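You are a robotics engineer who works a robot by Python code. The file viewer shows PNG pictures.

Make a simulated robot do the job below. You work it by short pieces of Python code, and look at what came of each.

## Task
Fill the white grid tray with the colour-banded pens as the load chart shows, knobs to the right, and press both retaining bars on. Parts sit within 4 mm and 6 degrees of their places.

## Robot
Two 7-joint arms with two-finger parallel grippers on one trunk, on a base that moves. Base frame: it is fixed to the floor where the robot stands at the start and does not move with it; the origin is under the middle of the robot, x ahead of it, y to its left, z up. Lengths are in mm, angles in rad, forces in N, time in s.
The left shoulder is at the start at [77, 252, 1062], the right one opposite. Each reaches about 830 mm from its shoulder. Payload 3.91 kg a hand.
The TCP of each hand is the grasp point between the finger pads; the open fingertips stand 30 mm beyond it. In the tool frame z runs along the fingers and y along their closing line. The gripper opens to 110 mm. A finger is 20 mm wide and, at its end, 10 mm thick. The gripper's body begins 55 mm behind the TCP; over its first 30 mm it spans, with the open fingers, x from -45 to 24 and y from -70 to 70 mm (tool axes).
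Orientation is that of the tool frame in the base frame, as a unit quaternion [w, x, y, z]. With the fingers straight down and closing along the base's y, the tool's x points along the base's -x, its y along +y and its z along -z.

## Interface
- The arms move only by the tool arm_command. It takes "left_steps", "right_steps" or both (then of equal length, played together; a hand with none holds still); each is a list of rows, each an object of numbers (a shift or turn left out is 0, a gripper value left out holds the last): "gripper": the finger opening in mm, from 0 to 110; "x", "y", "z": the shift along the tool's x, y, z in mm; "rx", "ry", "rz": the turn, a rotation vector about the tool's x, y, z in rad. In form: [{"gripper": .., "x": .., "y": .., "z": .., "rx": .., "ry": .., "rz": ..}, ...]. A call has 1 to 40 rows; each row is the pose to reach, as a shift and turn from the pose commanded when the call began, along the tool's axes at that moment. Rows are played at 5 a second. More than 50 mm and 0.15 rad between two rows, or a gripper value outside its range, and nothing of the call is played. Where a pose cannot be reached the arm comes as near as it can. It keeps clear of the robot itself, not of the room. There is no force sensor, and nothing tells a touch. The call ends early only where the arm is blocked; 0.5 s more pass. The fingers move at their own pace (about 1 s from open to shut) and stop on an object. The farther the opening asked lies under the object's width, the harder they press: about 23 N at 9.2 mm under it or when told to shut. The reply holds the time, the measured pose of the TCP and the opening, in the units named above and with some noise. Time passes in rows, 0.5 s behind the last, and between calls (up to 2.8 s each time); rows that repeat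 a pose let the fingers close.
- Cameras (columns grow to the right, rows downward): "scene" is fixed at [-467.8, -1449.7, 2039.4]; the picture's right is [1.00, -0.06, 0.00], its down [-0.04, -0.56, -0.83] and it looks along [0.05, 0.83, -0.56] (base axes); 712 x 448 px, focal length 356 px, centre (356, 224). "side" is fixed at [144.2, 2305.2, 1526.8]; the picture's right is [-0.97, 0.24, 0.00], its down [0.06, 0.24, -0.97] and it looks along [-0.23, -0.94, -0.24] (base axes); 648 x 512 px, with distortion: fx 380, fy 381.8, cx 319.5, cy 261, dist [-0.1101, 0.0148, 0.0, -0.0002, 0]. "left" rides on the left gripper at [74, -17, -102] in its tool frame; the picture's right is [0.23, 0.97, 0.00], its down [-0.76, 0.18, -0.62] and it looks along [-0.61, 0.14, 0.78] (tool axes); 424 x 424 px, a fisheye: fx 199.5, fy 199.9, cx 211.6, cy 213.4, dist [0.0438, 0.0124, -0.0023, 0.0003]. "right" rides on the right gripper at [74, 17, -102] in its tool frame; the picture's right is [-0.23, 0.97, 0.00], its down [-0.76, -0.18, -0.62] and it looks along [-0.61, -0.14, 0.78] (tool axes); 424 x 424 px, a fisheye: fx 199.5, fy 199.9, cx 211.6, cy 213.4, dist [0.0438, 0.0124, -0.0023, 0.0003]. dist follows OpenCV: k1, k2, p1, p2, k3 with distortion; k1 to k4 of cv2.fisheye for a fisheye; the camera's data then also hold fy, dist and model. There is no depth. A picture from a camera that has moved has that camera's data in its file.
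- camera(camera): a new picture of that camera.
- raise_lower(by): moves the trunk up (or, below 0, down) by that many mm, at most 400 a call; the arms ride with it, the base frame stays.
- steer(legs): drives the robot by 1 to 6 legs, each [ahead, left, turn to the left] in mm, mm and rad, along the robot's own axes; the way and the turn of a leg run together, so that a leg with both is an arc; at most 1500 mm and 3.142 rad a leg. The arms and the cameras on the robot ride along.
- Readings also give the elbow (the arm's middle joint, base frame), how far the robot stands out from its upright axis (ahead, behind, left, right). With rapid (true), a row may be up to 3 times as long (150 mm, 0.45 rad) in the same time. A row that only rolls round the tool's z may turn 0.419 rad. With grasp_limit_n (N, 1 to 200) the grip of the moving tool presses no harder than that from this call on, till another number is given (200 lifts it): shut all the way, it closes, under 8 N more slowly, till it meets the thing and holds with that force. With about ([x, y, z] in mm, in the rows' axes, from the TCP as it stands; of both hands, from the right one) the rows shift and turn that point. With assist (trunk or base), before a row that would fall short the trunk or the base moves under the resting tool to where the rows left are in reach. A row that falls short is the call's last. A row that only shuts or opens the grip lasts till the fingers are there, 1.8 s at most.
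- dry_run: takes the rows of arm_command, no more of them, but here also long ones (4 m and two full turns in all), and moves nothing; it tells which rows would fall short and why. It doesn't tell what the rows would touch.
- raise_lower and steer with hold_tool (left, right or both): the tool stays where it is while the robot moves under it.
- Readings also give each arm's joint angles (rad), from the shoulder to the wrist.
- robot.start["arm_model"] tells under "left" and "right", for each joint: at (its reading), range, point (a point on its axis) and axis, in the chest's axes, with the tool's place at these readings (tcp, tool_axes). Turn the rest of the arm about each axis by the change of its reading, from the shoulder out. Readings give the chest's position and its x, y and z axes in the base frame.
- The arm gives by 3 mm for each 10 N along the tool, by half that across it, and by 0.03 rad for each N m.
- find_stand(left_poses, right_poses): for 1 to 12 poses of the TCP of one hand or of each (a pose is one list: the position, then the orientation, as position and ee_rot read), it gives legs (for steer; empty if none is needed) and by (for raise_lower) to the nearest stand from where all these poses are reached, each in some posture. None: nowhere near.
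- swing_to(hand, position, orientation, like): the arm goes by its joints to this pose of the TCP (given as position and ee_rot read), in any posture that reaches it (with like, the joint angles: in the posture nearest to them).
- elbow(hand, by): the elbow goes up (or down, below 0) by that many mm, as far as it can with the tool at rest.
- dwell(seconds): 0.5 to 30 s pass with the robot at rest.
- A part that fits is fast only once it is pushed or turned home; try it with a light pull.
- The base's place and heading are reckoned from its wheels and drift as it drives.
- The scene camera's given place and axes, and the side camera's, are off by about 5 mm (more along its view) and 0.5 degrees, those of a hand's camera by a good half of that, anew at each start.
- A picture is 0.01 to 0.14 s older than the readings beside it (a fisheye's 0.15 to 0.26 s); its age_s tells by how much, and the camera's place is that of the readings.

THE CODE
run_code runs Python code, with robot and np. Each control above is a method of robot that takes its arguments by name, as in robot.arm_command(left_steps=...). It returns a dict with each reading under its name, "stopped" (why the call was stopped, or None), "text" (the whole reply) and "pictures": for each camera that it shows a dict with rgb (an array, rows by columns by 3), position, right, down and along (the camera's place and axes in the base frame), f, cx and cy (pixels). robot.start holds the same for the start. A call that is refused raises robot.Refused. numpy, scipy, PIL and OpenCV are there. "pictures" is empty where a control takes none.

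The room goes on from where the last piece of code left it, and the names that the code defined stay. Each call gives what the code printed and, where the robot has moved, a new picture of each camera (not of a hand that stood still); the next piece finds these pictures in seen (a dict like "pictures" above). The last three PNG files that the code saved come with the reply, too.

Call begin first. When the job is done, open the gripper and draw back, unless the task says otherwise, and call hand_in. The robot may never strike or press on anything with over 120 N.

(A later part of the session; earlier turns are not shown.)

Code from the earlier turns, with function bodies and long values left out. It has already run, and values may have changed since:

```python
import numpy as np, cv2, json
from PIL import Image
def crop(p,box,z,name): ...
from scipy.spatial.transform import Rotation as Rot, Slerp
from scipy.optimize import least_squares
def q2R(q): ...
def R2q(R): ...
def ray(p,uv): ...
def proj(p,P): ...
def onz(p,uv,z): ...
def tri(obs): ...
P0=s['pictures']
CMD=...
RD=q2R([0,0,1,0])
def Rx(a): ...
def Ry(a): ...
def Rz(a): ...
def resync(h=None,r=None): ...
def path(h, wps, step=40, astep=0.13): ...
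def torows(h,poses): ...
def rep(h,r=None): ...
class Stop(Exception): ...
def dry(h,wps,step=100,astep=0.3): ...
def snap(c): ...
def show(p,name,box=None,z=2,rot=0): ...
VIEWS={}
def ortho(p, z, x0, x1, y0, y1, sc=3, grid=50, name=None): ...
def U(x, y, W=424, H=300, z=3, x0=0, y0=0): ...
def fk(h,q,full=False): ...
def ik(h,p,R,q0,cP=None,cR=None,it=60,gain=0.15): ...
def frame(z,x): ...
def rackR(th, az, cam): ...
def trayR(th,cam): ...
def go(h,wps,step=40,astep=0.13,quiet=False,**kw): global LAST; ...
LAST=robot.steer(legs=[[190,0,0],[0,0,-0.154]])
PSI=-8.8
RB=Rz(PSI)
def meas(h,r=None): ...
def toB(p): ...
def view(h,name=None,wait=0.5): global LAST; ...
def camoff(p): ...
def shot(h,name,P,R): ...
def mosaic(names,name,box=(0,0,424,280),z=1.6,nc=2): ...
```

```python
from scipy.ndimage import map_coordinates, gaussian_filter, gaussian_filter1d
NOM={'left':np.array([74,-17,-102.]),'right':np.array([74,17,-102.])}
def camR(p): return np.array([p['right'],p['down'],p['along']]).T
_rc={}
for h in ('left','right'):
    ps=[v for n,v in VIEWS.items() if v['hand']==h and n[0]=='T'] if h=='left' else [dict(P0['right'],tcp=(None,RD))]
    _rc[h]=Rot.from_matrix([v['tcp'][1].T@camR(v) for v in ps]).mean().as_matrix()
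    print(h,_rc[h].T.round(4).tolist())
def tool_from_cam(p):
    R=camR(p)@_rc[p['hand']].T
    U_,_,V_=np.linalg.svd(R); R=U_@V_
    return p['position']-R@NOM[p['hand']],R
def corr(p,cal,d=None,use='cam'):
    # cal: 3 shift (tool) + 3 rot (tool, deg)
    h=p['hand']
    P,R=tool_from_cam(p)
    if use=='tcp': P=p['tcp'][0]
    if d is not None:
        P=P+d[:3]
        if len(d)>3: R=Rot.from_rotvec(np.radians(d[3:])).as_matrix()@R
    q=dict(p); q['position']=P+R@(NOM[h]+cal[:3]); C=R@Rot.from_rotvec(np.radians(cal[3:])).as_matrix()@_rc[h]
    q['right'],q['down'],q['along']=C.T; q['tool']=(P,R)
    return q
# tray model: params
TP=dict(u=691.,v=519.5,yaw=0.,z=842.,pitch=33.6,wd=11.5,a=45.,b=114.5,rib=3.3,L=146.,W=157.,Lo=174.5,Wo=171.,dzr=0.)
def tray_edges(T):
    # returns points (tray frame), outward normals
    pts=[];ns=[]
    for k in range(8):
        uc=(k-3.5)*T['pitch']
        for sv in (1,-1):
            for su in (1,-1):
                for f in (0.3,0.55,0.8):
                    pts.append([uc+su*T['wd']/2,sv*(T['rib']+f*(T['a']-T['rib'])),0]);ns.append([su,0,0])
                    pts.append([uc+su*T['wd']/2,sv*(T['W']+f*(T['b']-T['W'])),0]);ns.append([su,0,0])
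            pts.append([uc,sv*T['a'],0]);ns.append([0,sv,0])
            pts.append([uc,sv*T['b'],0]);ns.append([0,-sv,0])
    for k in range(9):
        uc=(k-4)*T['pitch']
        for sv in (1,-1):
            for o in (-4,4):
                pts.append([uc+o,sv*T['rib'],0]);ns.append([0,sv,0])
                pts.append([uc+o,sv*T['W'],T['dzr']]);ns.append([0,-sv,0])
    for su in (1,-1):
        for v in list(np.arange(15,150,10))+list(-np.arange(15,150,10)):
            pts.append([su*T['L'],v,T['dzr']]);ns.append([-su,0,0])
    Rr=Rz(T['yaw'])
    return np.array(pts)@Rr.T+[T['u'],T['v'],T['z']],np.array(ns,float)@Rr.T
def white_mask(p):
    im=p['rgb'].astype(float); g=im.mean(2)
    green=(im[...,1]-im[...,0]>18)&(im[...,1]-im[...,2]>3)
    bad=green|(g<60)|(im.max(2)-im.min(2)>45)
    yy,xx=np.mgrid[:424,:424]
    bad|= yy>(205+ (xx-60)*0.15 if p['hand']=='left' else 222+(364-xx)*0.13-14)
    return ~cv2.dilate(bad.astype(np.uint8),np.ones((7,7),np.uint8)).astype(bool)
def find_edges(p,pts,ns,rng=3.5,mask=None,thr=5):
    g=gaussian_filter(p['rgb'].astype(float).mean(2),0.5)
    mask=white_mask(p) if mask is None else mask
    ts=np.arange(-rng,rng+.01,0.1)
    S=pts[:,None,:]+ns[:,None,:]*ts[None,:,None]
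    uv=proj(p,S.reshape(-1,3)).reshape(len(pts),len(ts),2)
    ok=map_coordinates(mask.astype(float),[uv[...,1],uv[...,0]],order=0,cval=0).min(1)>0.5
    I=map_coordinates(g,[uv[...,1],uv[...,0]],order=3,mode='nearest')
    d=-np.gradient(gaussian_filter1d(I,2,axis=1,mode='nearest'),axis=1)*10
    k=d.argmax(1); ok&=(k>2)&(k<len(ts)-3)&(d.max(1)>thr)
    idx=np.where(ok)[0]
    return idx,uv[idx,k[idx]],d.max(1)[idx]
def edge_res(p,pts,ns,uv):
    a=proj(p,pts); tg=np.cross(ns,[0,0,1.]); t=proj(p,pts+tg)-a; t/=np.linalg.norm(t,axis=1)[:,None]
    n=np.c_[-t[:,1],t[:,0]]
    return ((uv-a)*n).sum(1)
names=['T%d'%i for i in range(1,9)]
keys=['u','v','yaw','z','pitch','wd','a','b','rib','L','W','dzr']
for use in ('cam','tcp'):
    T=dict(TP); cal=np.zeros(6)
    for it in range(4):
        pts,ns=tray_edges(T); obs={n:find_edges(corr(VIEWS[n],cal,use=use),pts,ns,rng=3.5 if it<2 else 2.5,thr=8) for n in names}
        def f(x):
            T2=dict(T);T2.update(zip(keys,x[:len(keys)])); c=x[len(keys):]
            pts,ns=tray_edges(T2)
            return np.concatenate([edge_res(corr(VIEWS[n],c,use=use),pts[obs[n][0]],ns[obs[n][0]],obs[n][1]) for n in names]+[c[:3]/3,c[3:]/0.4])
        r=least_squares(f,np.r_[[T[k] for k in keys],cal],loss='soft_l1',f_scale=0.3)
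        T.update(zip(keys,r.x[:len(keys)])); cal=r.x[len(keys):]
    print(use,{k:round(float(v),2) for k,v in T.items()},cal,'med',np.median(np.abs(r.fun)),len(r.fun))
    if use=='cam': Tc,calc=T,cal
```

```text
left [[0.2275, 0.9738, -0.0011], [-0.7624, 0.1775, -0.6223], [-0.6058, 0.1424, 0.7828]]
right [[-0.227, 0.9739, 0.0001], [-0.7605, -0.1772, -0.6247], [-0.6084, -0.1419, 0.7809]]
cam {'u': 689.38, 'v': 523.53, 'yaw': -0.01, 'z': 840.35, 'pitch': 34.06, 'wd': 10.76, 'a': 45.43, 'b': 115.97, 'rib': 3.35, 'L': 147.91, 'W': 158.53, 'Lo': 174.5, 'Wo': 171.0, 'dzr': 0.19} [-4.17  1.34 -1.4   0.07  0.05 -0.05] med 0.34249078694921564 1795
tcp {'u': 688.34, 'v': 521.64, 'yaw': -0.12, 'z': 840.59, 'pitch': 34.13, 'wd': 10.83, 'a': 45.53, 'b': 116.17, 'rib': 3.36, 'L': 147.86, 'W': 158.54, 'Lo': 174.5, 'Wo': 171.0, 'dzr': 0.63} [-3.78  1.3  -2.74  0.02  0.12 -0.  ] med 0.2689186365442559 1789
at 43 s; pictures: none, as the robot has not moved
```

```python
T=dict(Tc); cal=calc.copy(); D={n:np.zeros(6) for n in names}
for it in range(4):
    pts,ns=tray_edges(T); obs={n:find_edges(corr(VIEWS[n],cal,D[n]),pts,ns,rng=2.5,thr=8) for n in names}
    nk=len(keys)
    def f(x):
        T2=dict(T);T2.update(zip(keys,x[:nk])); c=x[nk:nk+6]; dd=x[nk+6:].reshape(-1,6)
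        pts,ns=tray_edges(T2)
        return np.concatenate([edge_res(corr(VIEWS[n],c,dd[i]),pts[obs[n][0]],ns[obs[n][0]],obs[n][1])/0.4 for i,n in enumerate(names)]+[c[:3]/3,c[3:]/0.4,dd[:,:3].ravel()/1.0,dd[:,3:].ravel()/0.1])
    r=least_squares(f,np.r_[[T[k] for k in keys],cal,np.ravel([D[n] for n in names])],loss='soft_l1',f_scale=1)
    T.update(zip(keys,r.x[:nk])); cal=r.x[nk:nk+6]; D=dict(zip(names,r.x[nk+6:].reshape(-1,6)))
print({k:round(float(v),2) for k,v in T.items()},cal,'med',np.median(np.abs(r.fun))*.4)
cmds={'T1':[686,500,1050],'T2':[686,500,960],'T3':[686,650,960],'T4':[600,560,930],'T5':[780,560,930],'T6':[720,500,980],'T7':[640,560,980],'T8':[686,480,980]}
for n in names:
    q=corr(VIEWS[n],cal,D[n]); P=q['tool'][0]
    print(n,'vs cam',D[n],'vs tcp',P-VIEWS[n]['tcp'][0],'vs cmd',P-cmds[n])
```

```text
{'u': 688.88, 'v': 522.85, 'yaw': -0.09, 'z': 839.3, 'pitch': 34.09, 'wd': 10.78, 'a': 45.76, 'b': 116.22, 'rib': 3.37, 'L': 147.9, 'W': 158.78, 'Lo': 174.5, 'Wo': 171.0, 'dzr': 0.25} [-3.95  1.27 -0.65 -0.06  0.17 -0.04] med 0.1282637973793171
T1 vs cam [1.06 0.01 0.02 0.03 0.   0.05] vs tcp [1.32 0.93 1.61] vs cmd [0.28 0.4  1.11]
T2 vs cam [-0.68  0.06 -0.49 -0.01 -0.    0.04] vs tcp [0.45 2.48 0.84] vs cmd [-1.1  -0.06  0.74]
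T3 vs cam [-0.12  0.41 -0.06 -0.02 -0.01 -0.04] vs tcp [0.5  1.6  1.12] vs cmd [0.1  3.77 1.42]
T4 vs cam [ 0.47 -0.54  0.31 -0.02  0.05  0.03] vs tcp [1.08 0.28 0.72] vs cmd [-3.94  3.23  2.12]
T5 vs cam [-0.04 -1.26 -0.16 -0.01 -0.11 -0.  ] vs tcp [0.41 0.67 0.58] vs cmd [-1.25  1.04 -3.02]
T6 vs cam [ 0.29  1.06 -1.09 -0.01  0.01 -0.08] vs tcp [1.23 0.54 1.04] vs cmd [ 0.32  0.43 -0.06]
T7 vs cam [-0.79  0.44  1.73 -0.01  0.08 -0.03] vs tcp [ 1.22  2.08 -0.16] vs cmd [0.   1.9  0.04]
T8 vs cam [-0.1  -0.33  0.22 -0.02 -0.    0.03] vs tcp [ 0.46  1.6  -0.16] vs cmd [-0.81  0.9  -0.36]
at 43 s; pictures: none, as the robot has not moved
```

```python
TR=dict(T); CAL={'left':cal.copy(),'right':np.zeros(6)}
def toolcam(h,cal=None,p=None):
    cal=CAL[h] if cal is None else cal
    p=dict(p or [v for v in VIEWS.values() if v['hand']==h][-1])
    p['position']=NOM[h]+cal[:3]; C=Rot.from_rotvec(np.radians(cal[3:])).as_matrix()@_rc[h]
    p['right'],p['down'],p['along']=C.T; return p
def overlay(p,lines,name,box=(0,0,424,280),z=3,cols=None,pts=None):
    im=np.array(Image.fromarray(p['rgb']).crop(box).resize(((box[2]-box[0])*z,(box[3]-box[1])*z),Image.BICUBIC))
    for i,L in enumerate(lines):
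        L=np.array(L,float); S=np.concatenate([np.linspace(L[k],L[k+1],12) for k in range(len(L)-1)])
        uv=(proj(p,S)+0.5-box[:2])*z-0.5
        cv2.polylines(im,[np.round(uv*16).astype(np.int32)],False,cols[i] if cols else (255,0,0),1,cv2.LINE_AA,4)
    if pts is not None:
        for u in (proj(p,pts)+0.5-box[:2])*z-0.5: cv2.circle(im,(int(u[0]*16),int(u[1]*16)),24,(255,0,0),-1,cv2.LINE_AA,4)
    if name: Image.fromarray(im).save(name)
    return im
def fing(w): return [[[10,sg*w/2,-40],[10,sg*w/2,30],[-10,sg*w/2,30],[-10,sg*w/2,-40]] for sg in (1,-1)]+[[[10,sg*w/2,30],[10,sg*(w/2+10),30],[10,sg*(w/2+10),0]] for sg in (1,-1)]
a=overlay(toolcam('left',p=VIEWS['T3']),fing(109.9),None,(60,130,350,270),5)
b=overlay(toolcam('left',np.zeros(6),p=VIEWS['T3']),fing(109.9),None,(60,130,350,270),5)
Image.fromarray(np.vstack([a,b])).save('a.png')
```

```text
at 43 s; pictures: a.png
```

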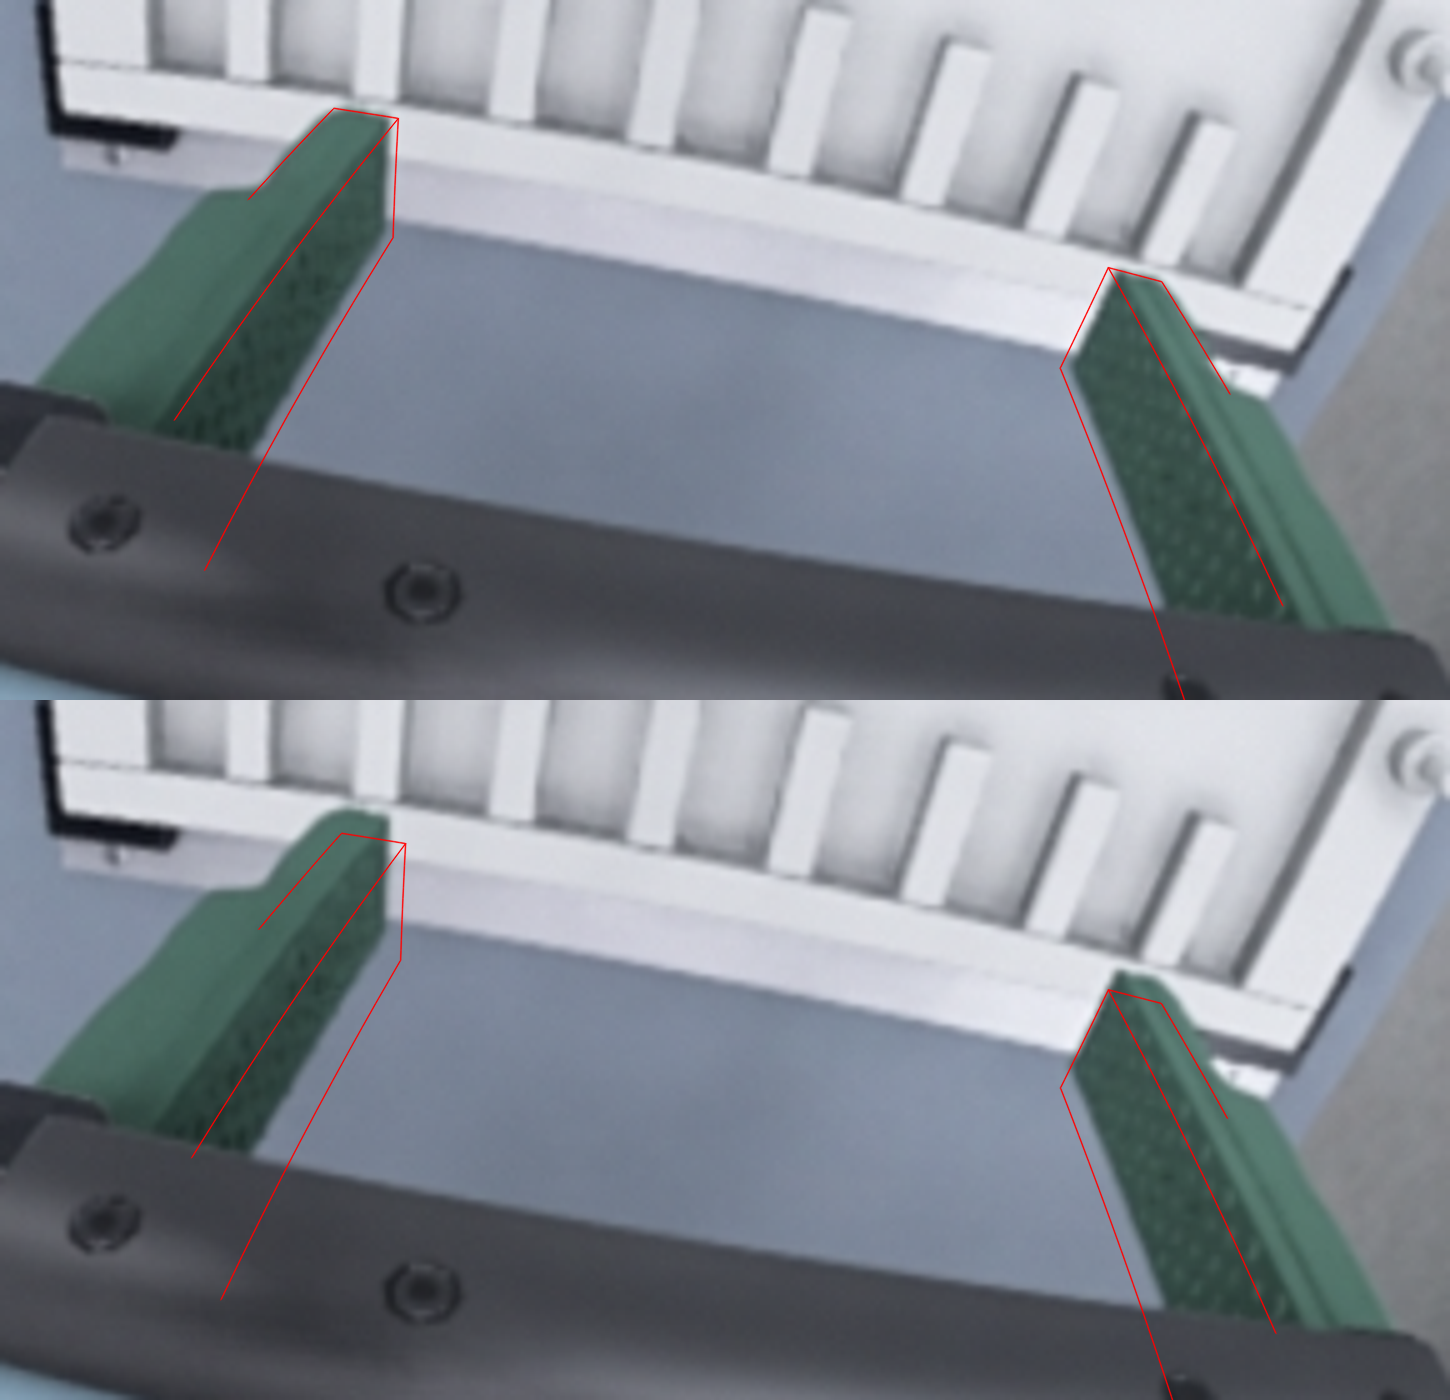

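```python
go('left',[([690,560,960],trayR(90,-1))],quiet=True)
ims=[]
for w in (60,26,0):
    go('left',[(None,None,w)],quiet=True); p=view('left','F%d'%w,wait=1.0); print(p['w'])
    ims.append(overlay(toolcam('left',p=p),fing(p['w']),None,(140,150,300,250),6))
Image.fromarray(np.vstack(ims)).save('a.png')
dry('left',[([757,380,1020],trayR(120,-1),60),([757,330,960],rackR(70,-90,-1))])
```

```text
60.2
26.1
0.1
every row is in reach
at 49 s; pictures: scene, left, side, a.png
```

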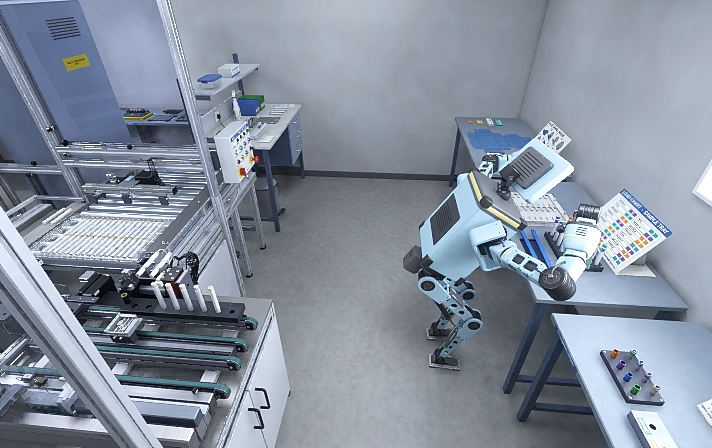

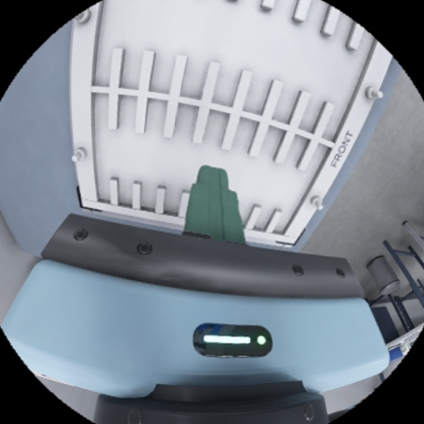

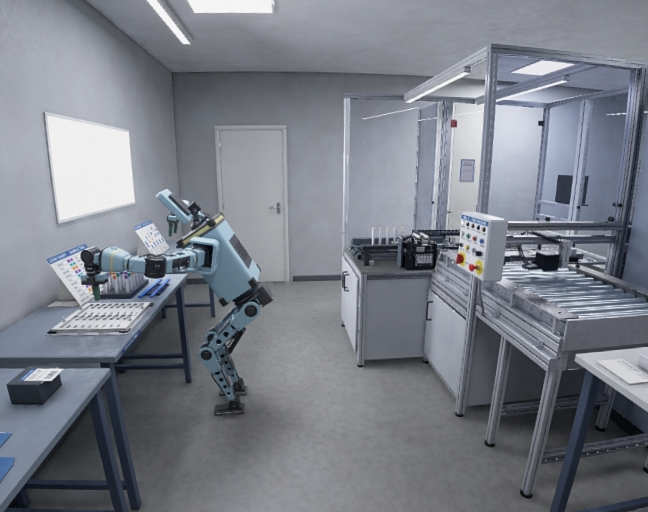

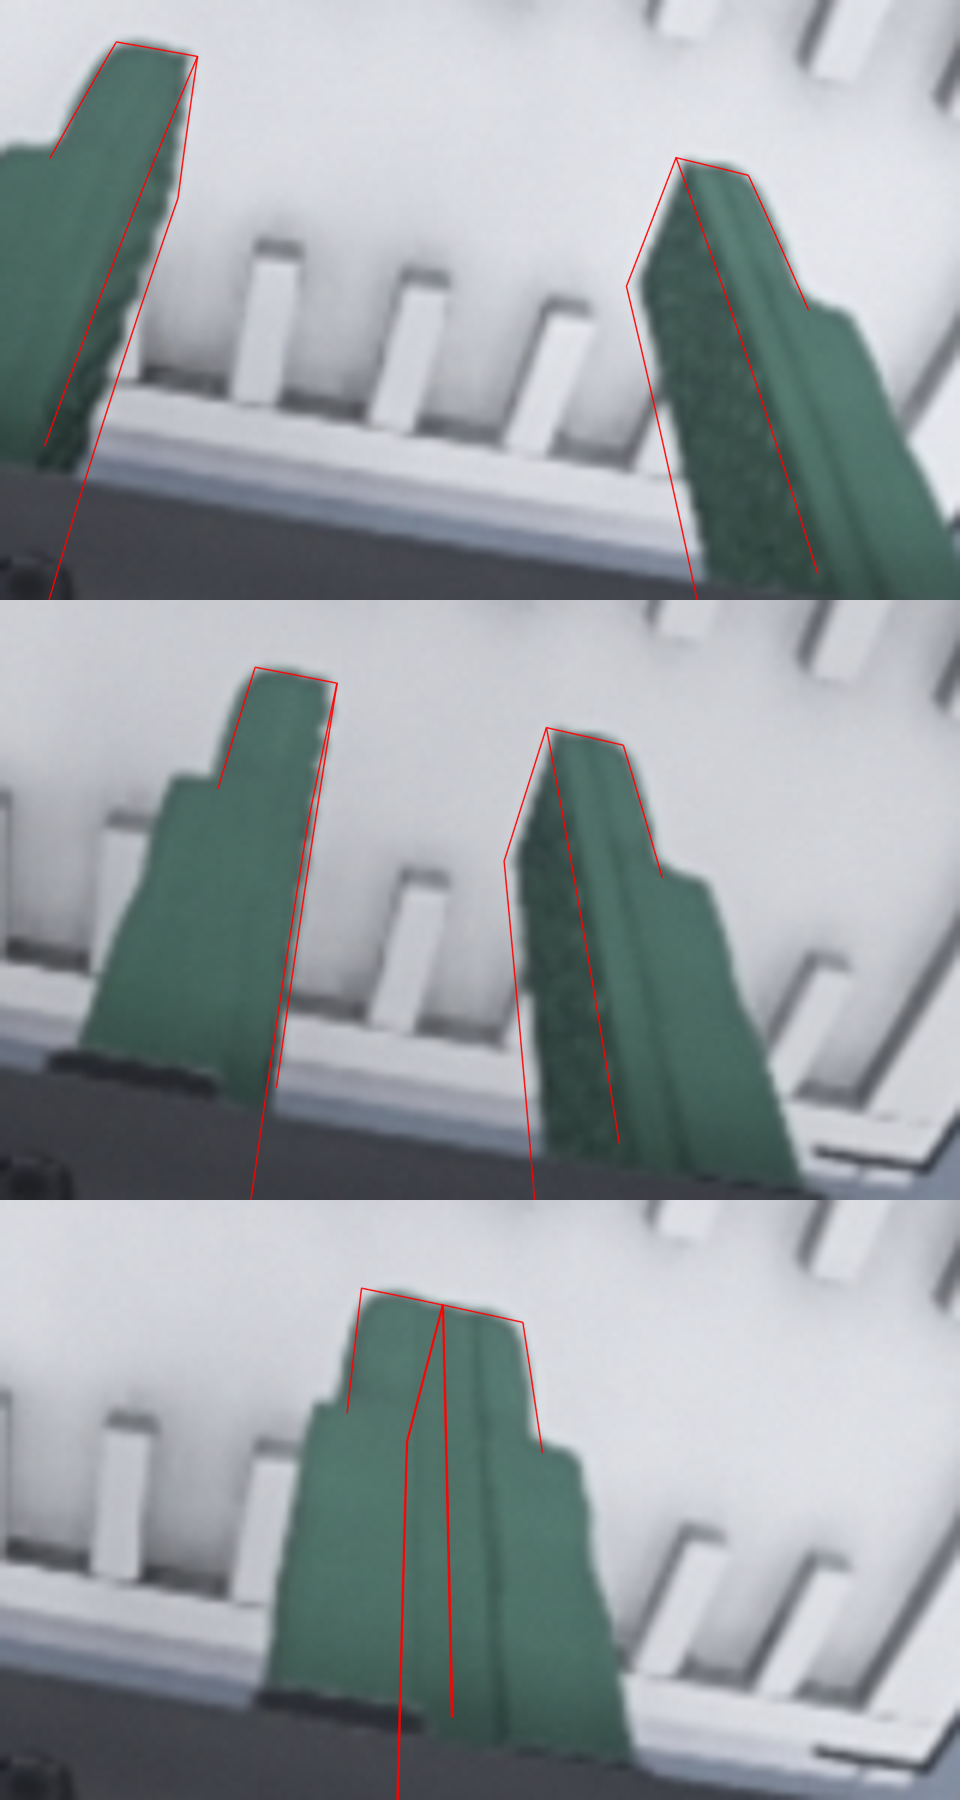

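```python
def fuse(p,d=None):
    # calibrated camera; tool place = mean of the two readings
    h=p['hand']; P,R=tool_from_cam(p)
    Pt=p['tcp'][0]+(TB if h=='left' else 0)
    dd=np.zeros(6); dd[:3]=0.55*(Pt-P)
    if d is not None: dd=dd+d
    return corr(p,CAL[h],dd)
TB=np.mean([corr(VIEWS[n],CAL['left'],D[n])['tool'][0]-VIEWS[n]['tcp'][0] for n in names],0); print(TB)
go('left',[([757,420,1020],trayR(120,-1),60),([757,280,1030],rackR(45,-90,-1))])
view('left','K1')
shot('left','K2',[757,300,960],rackR(70,-90,-1))
shot('left','K3',[690,290,950],rackR(75,-90,-1))
for n,f_ in (('K1','a.png'),('K2','b.png'),('K3','c.png')): show(VIEWS[n],f_,(0,0,424,280),3)
```

```text
[0.83 1.27 0.7 ]
left pos [ 756.11  280.98 1029.  ] err [-0.89  0.98 -1.  ] rerr [ 0.21 -0.05 -0.05] w 59.6 q [ 2.17  0.91 -1.36  1.37 -0.9   1.44 -1.06] elb [551.8, 440.0, 1090.8] stop None
K2 err [-0.57 -0.15  0.  ] [-0.08 -0.03  0.01] camoff [  73.84  -17.83 -103.51] [ 1.81  0.97 -1.21  1.29 -0.57  1.31 -1.43]
K3 err [-1.51 -0.36  0.7 ] [ 0.24 -0.24  0.2 ] camoff [  74.08  -19.55 -102.53] [ 1.67  1.16 -1.19  1.62 -0.45  1.15 -1.49]
at 56 s; pictures: scene, left, side, a.png, b.png, c.png
```

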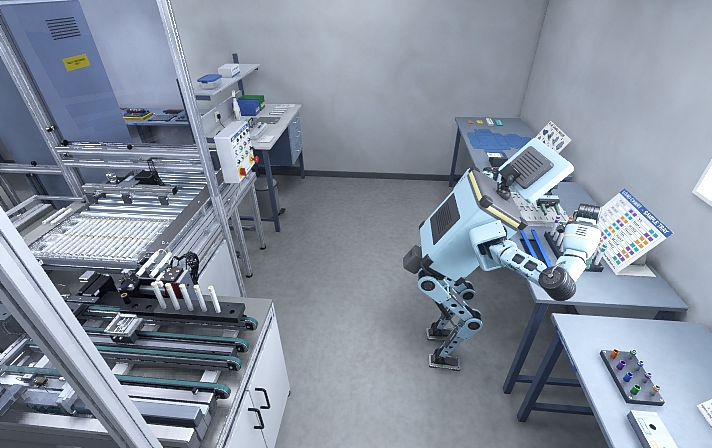

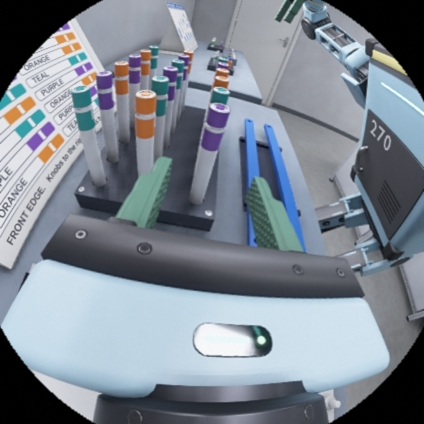

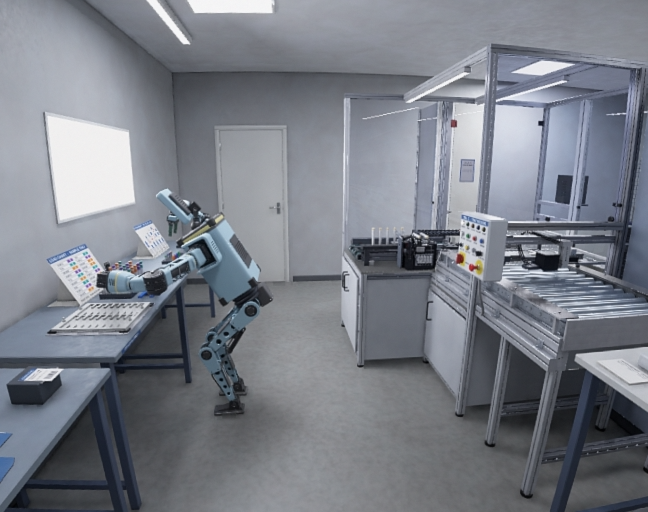

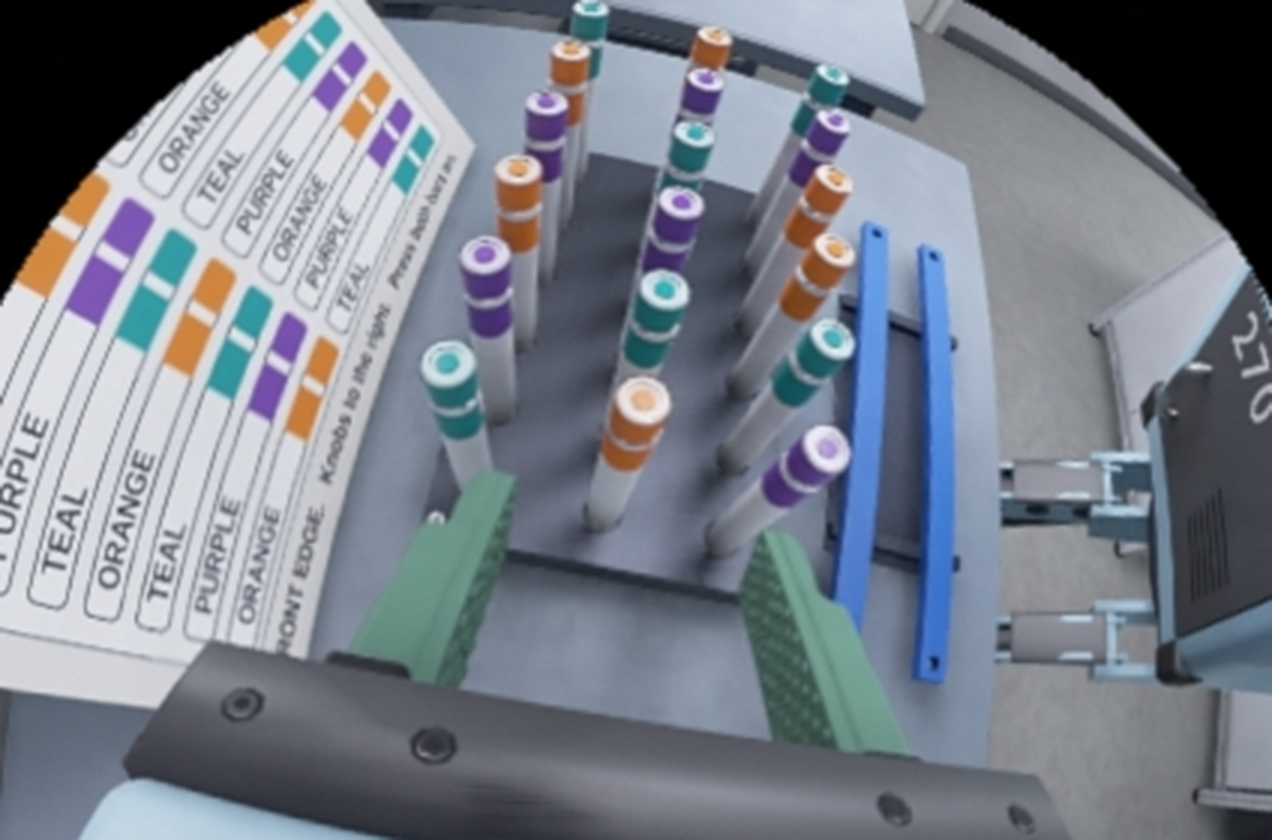

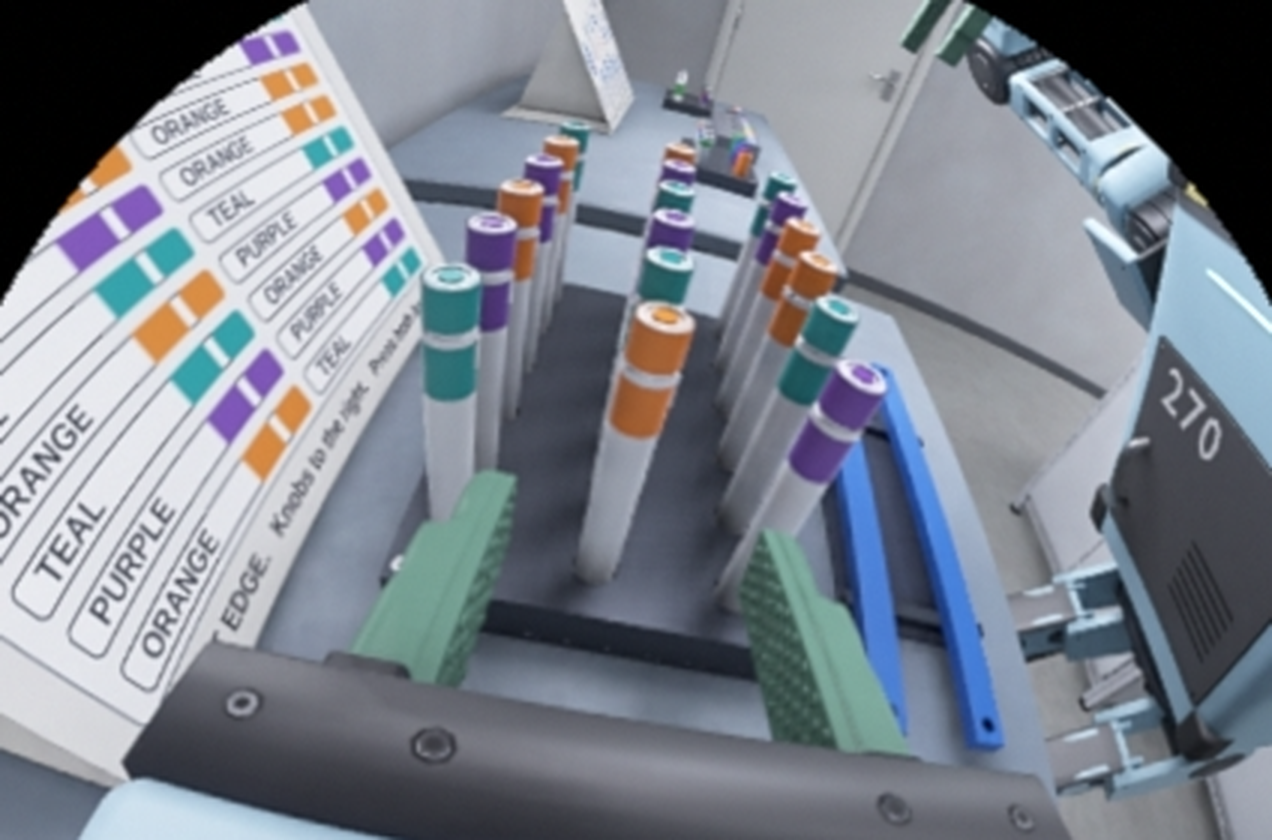

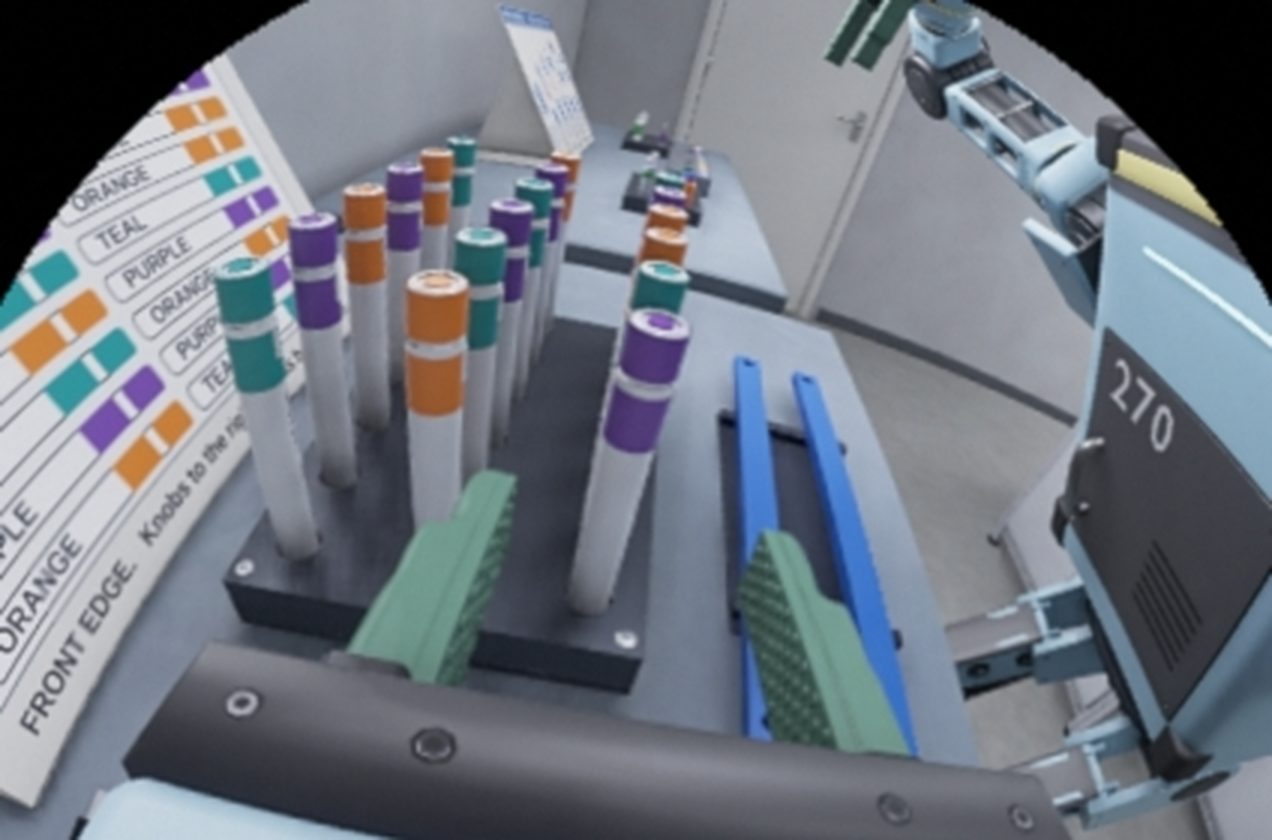

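```python
def W(x,y,z=3,x0=0,y0=0): return (x0+(x+0.5)/z-0.5,y0+(y+0.5)/z-0.5)
K1,K2,K3=[fuse(VIEWS[n]) for n in('K1','K2','K3')]
def T3(name,*obs):
    X,e=tri(obs); print(name,X,[tuple(map(float,a)) for a in e]); return X
T3('back1',(K1,W(447,362)),(K2,W(450,275)),(K3,W(240,266)))
T3('mid1',(K1,W(643,400)),(K2,W(666,316)),(K3,W(437,281)))
T3('front1',(K1,W(826,448)),(K2,W(862,377)),(K3,W(660,320)))
T3('back2',(K1,W(485,254)),(K2,W(492,222)),(K3,W(313,217)))
T3('mid2',(K1,W(664,289)),(K2,W(670,258)),(K3,W(481,235)))
T3('front2',(K1,W(832,338)),(K2,W(837,307)),(K3,W(663,269)))
T3('back6',(K1,W(590,8)),(K2,W(575,126)),(K3,W(461,140)))
T3('screw back',(K1,W(435,518)),(K3,W(243,567)))
T3('rackcorner top/bot',(K2,W(380,578)),(K3,W(223,580)))
T3('chart far corner',(K1,W(475,148)),(K3,W(345,335)))
T3('bar2 far hole',(K1,W(877,232)),(K3,W(749,362)))
T3('bar1 far hole',(K1,W(933,255)),(K3,W(807,378)))
T3('bar1 near hole',(K1,W(933,662)),(K2,W(988,724)))
print('screws',onz(K3,[W(243,567),W(625,639)],849))
print('rack bottom',onz(K3,[W(628,692),W(243,620)],818))
print('chart bottom edge',onz(K3,[W(33,808),W(200,540)],820),onz(K1,[W(475,148),W(310,655)],820))
print('pen bases',onz(K3,[W(298,545),W(590,600)],849))
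tv={n:corr(VIEWS[n],CAL['left'],D[n]) for n in names}
# floor depth: compare two views on the floor line, pegs
im=[]
for n,box in (('T2',(55,55,95,95)),('T3',(55,62,95,102)),('T2',(330,118,370,158)),('T4',(315,20,355,60)),('T4',(0,125,40,165)),('T4',(245,165,285,205))):
    im.append(np.array(Image.fromarray(VIEWS[n]['rgb']).crop(box).resize((400,400),Image.BICUBIC)))
Image.fromarray(np.vstack([np.hstack(im[:3]),np.hstack(im[3:])])).save('a.png')
```

```text
back1 [824.31 203.1  975.36] [(-0.7, 0.1), (0.5, 0.2), (0.2, -0.2)]
mid1 [758.08 203.78 975.79] [(-0.4, 0.1), (0.1, 0.0), (0.3, -0.1)]
front1 [692.51 203.84 975.68] [(-0.4, 0.1), (0.3, -0.8), (0.3, 0.7)]
back2 [823.59 155.52 976.05] [(-0.3, -0.1), (0.6, -0.2), (-0.3, 0.3)]
mid2 [758.19 155.29 975.41] [(-0.5, -0.0), (0.4, -0.0), (0.1, 0.1)]
front2 [692.82 155.85 976.01] [(-0.6, -0.1), (0.3, 0.0), (0.3, -0.0)]
back6 [824.41 -37.84 974.59] [(-0.2, 0.1), (-0.0, -0.1), (0.2, 0.0)]
screw back [842.91 222.61 851.72] [(-0.2, 0.1), (0.3, -0.1)]
rackcorner top/bot [849.94 230.83 850.22] [(0.1, -0.2), (-0.1, 0.2)]
chart far corner [923.19 -94.4  800.21] [(-5.0, 3.2), (4.7, -2.8)]
bar2 far hole [593.99 -80.4  842.15] [(-0.0, 0.0), (0.0, -0.0)]
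bar1 far hole [543.59 -79.48 843.67] [(-0.0, -0.0), (0.0, -0.0)]
bar1 near hole [541.43 244.36 840.78] [(0.0, 0.0), (-0.0, -0.0)]
screws [[845.1  220.8  849.  ]
 [675.   221.93 849.  ]]
rack bottom [[666.72 227.74 818.  ]
 [851.82 227.77 818.  ]]
chart bottom edge [[910.93 340.35 820.  ]
 [899.45 186.28 820.  ]] [[907.   -85.35 820.  ]
 [905.32 303.05 820.  ]]
pen bases [[825.34 203.26 849.  ]
 [691.69 204.64 849.  ]]
at 56 s; pictures: a.png
```

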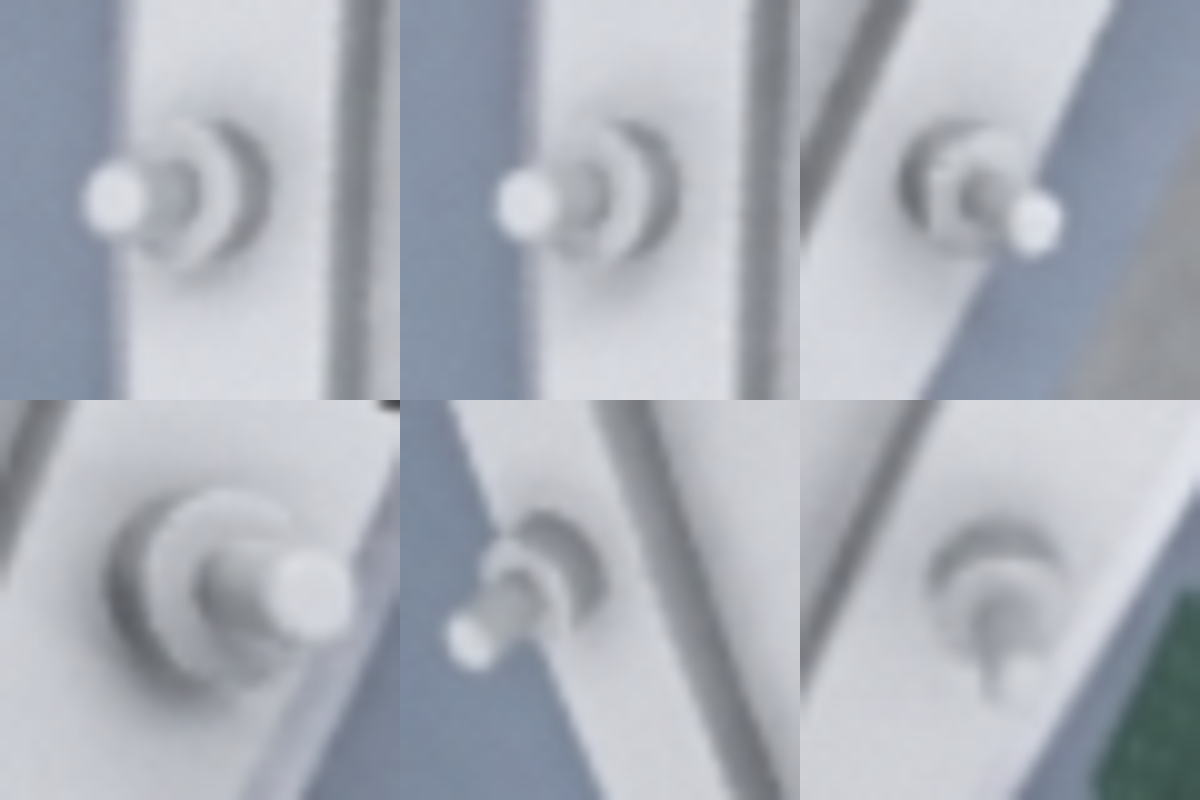

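```python
def circ(c,r,n=24): a=np.linspace(0,2*np.pi,n); return np.c_[c[0]+r*np.cos(a),c[1]+r*np.sin(a),np.full(n,c[2])]
fr=T3('FR top',(tv['T2'],W(1035-800,222,10,330,118)),(tv['T4'],W(310,595-400,10,315,20)),(tv['T1'],W(960,362)))
bl=T3('BL top',(tv['T3'],W(525-400,204,10,55,62)),(tv['T4'],W(473-400,640-400,10,0,125)))
br=T3('BR top',(tv['T2'],W(115,200,10,55,55)),(tv['T1'],W(318,215)))
def prof(p,P,n,r=14):
    ts=np.arange(-r,r,0.5); uv=proj(p,np.array(P)+ts[:,None]*np.array(n)); g=p['rgb'].astype(float).mean(2)
    return ts,map_coordinates(g,[uv[:,1],uv[:,0]],order=3)
import itertools
# wall profile down the far rim's inner face (seen from T4) and the front rim's (from T5)
for n,P in (('T4',[TR['u']+TR['L'],610,839.5]),('T3',[TR['u']+TR['L'],610,839.5]),('T5',[TR['u']-TR['L'],600,839.5]),('T2',[TR['u']-TR['L'],440,839.5])):
    ts,I=prof(tv[n],P,[0,0,1],20); print(n,[(float(t),int(i)) for t,i in zip(ts[::2],I[::2]) if t<5])
# pen width
for z in (965,940,915,880):
    P=np.array([692.4,204,z]); d=P-K3['position']; n=np.cross(d,[0,0,1]); n/=np.linalg.norm(n)
    ts,I=prof(K3,P,n,14); g=np.abs(np.gradient(I)); print(z,ts[:28][g[:28].argmax()],ts[28:][g[28:].argmax()])
ims=[]
for n,box,c in (('T2',(55,55,95,95),br),('T4',(315,20,355,60),fr),('T4',(0,125,40,165),bl)):
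    ims.append(overlay(tv[n],[circ(c,4),circ([c[0],c[1],846],4),circ([c[0],c[1],846],8),circ([c[0],c[1],839.5],8)],None,box,10))
Image.fromarray(np.hstack(ims)).save('a.png')
```

```text
FR top [526.28 441.39 860.1 ] [(-0.2, -0.2), (-0.4, -0.4), (0.3, 0.4)]
BL top [852.74 603.84 858.91] [(0.1, 0.1), (-0.1, -0.1)]
BR top [849.34 441.8  862.72] [(0.0, 0.2), (0.0, -0.2)]
T4 [(-20.0, 203), (-19.0, 202), (-18.0, 200), (-17.0, 197), (-16.0, 192), (-15.0, 187), (-14.0, 182), (-13.0, 176), (-12.0, 171), (-11.0, 166), (-10.0, 157), (-9.0, 142), (-8.0, 129), (-7.0, 124), (-6.0, 126), (-5.0, 132), (-4.0, 138), (-3.0, 143), (-2.0, 150), (-1.0, 158), (0.0, 172), (1.0, 190), (2.0, 204), (3.0, 206), (4.0, 204)]
T3 [(-20.0, 199), (-19.0, 197), (-18.0, 195), (-17.0, 193), (-16.0, 190), (-15.0, 189), (-14.0, 187), (-13.0, 186), (-12.0, 184), (-11.0, 179), (-10.0, 172), (-9.0, 160), (-8.0, 147), (-7.0, 138), (-6.0, 135), (-5.0, 135), (-4.0, 136), (-3.0, 139), (-2.0, 145), (-1.0, 155), (0.0, 171), (1.0, 190), (2.0, 205), (3.0, 213), (4.0, 216)]
T5 [(-20.0, 222), (-19.0, 220), (-18.0, 217), (-17.0, 212), (-16.0, 208), (-15.0, 206), (-14.0, 204), (-13.0, 202), (-12.0, 201), (-11.0, 192), (-10.0, 171), (-9.0, 142), (-8.0, 121), (-7.0, 116), (-6.0, 119), (-5.0, 124), (-4.0, 127), (-3.0, 132), (-2.0, 139), (-1.0, 153), (0.0, 172), (1.0, 191), (2.0, 204), (3.0, 209), (4.0, 205)]
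T2 [(-20.0, 194), (-19.0, 193), (-18.0, 191), (-17.0, 189), (-16.0, 186), (-15.0, 184), (-14.0, 181), (-13.0, 178), (-12.0, 174), (-11.0, 169), (-10.0, 159), (-9.0, 146), (-8.0, 132), (-7.0, 123), (-6.0, 120), (-5.0, 122), (-4.0, 126), (-3.0, 130), (-2.0, 137), (-1.0, 152), (0.0, 171), (1.0, 189), (2.0, 201), (3.0, 205), (4.0, 204)]
965 -9.5 9.0
940 -11.0 8.5
915 -10.5 9.0
880 -10.0 9.0
at 56 s; pictures: a.png
```

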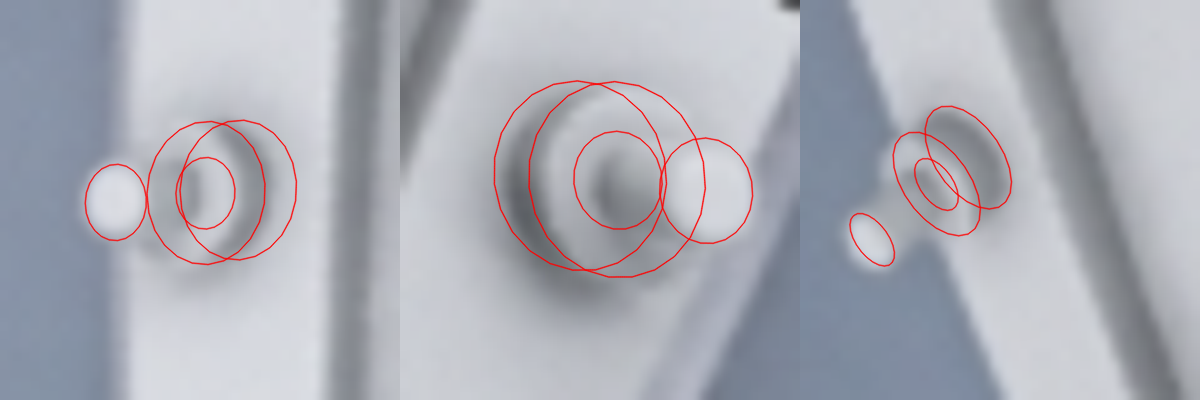

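```python
CHART={'L':'PTOPTOTPO','R':'TPOOTPOPT'}   # back to front
RACK=['PTOOPT','OTPTPO','TPOPOT']          # front, middle, back; left to right
def search(col,filled,plan):
    if col==6: return plan
    for perm in itertools.permutations(range(3)):
        def rec(i,fl,pl):
            if i==3: return search(col+1,fl,pl)
            row=perm[i]; c=RACK[row][col]
            for side in 'LR':
                ks=[k for s_,k in fl if s_==side]
                cand=[min(ks)-1,max(ks)+1] if ks else [4,3,5,2,6]
                for k in cand:
                    if 0<=k<9 and CHART[side][k]==c:
                        r=rec(i+1,fl|{(side,k)},pl+[(row,col,c,side,k)])
                        if r: return r
        r=rec(0,filled,plan)
        if r: return r
PLAN=search(0,frozenset(),[]); print(PLAN)
TH=80; RR=rackR(TH,-90,-1); RT=Rz(TR['yaw'])@trayR(TH,-1)
GT=np.array([0,0,24.5]); KNOB=56.; ZTOP=975.5
def penpos(row,col): return np.array([692.4+66*row-0.05*col,203.7-48.2*col,ZTOP])
def here(h,name=None,wait=0.5):
    p=fuse(view(h,name,wait)); return p
def fine(h,P,R,tol=0.5,n=3,name=None,loc=None):
    for i in range(n+1):
        p=here(h,name)
        if loc: p=loc(p)
        Pm,Rm=p['tool']; e=np.array(P)-Pm; er=np.degrees(Rot.from_matrix(R@Rm.T).as_rotvec())
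        CMD[h]=[Pm,Rm]
        if (np.abs(e).max()<tol and np.abs(er).max()<0.25) or i==n: break
        if np.abs(e).max()>12: raise Stop('large error %s'%e)
        go(h,[(P,R)],quiet=True)
    print('  fine',i,'e',e,'er',er,'elbow',RB.T@np.array(LAST[h+'_elbow']))
    return p
def cyl(a,b,r,cam):
    a=np.array(a,float);b=np.array(b,float);d=(b-a)/np.linalg.norm(b-a); n=np.cross(d,a-cam); n/=np.linalg.norm(n); m=np.cross(d,n)
    t=np.linspace(0,2*np.pi,16)[:,None]; c=r*(np.cos(t)*n+np.sin(t)*m)
    return [[a+r*n,b+r*n],[a-r*n,b-r*n],a+c,b+c]
row,col=PLAN[0][:2]
G=penpos(row,col)-[0,0,KNOB]; Pg=G-RR@GT
go('left',[(Pg+[0,45,10],RR,40),(Pg+[0,25,0],RR,40)])
p=fine('left',Pg+[0,25,0],RR)
overlay(p,cyl(penpos(row,col),penpos(row,col)-[0,0,125],9.5,p['position']),'a.png',(100,0,330,280),4);
```

```text
[(0, 0, 'P', 'L', 3), (1, 0, 'O', 'L', 2), (2, 0, 'T', 'L', 1), (0, 1, 'T', 'L', 4), (1, 1, 'T', 'R', 4), (2, 1, 'P', 'L', 0), (0, 2, 'O', 'L', 5), (1, 2, 'P', 'R', 5), (2, 2, 'O', 'R', 3), (0, 3, 'O', 'R', 2), (1, 3, 'T', 'L', 6), (2, 3, 'P', 'L', 7), (0, 4, 'P', 'R', 1), (2, 4, 'O', 'R', 6), (1, 4, 'P', 'R', 7), (0, 5, 'T', 'R', 0), (1, 5, 'O', 'L', 8), (2, 5, 'T', 'R', 8)]
left pos [693.4  253.36 925.8 ] err [1.   0.54 2.05] rerr [0.12 0.07 0.17] w 39.7 q [ 1.58  1.09 -1.18  1.62 -0.4   1.07 -1.57] elb [489.5, 491.7, 991.7] stop None
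  fine 3 e [0.26 0.01 0.77] er [ 0.08  0.06 -0.33] elbow [412.4  558.57 991.3 ]
at 60 s; pictures: scene, left, side, a.png
```

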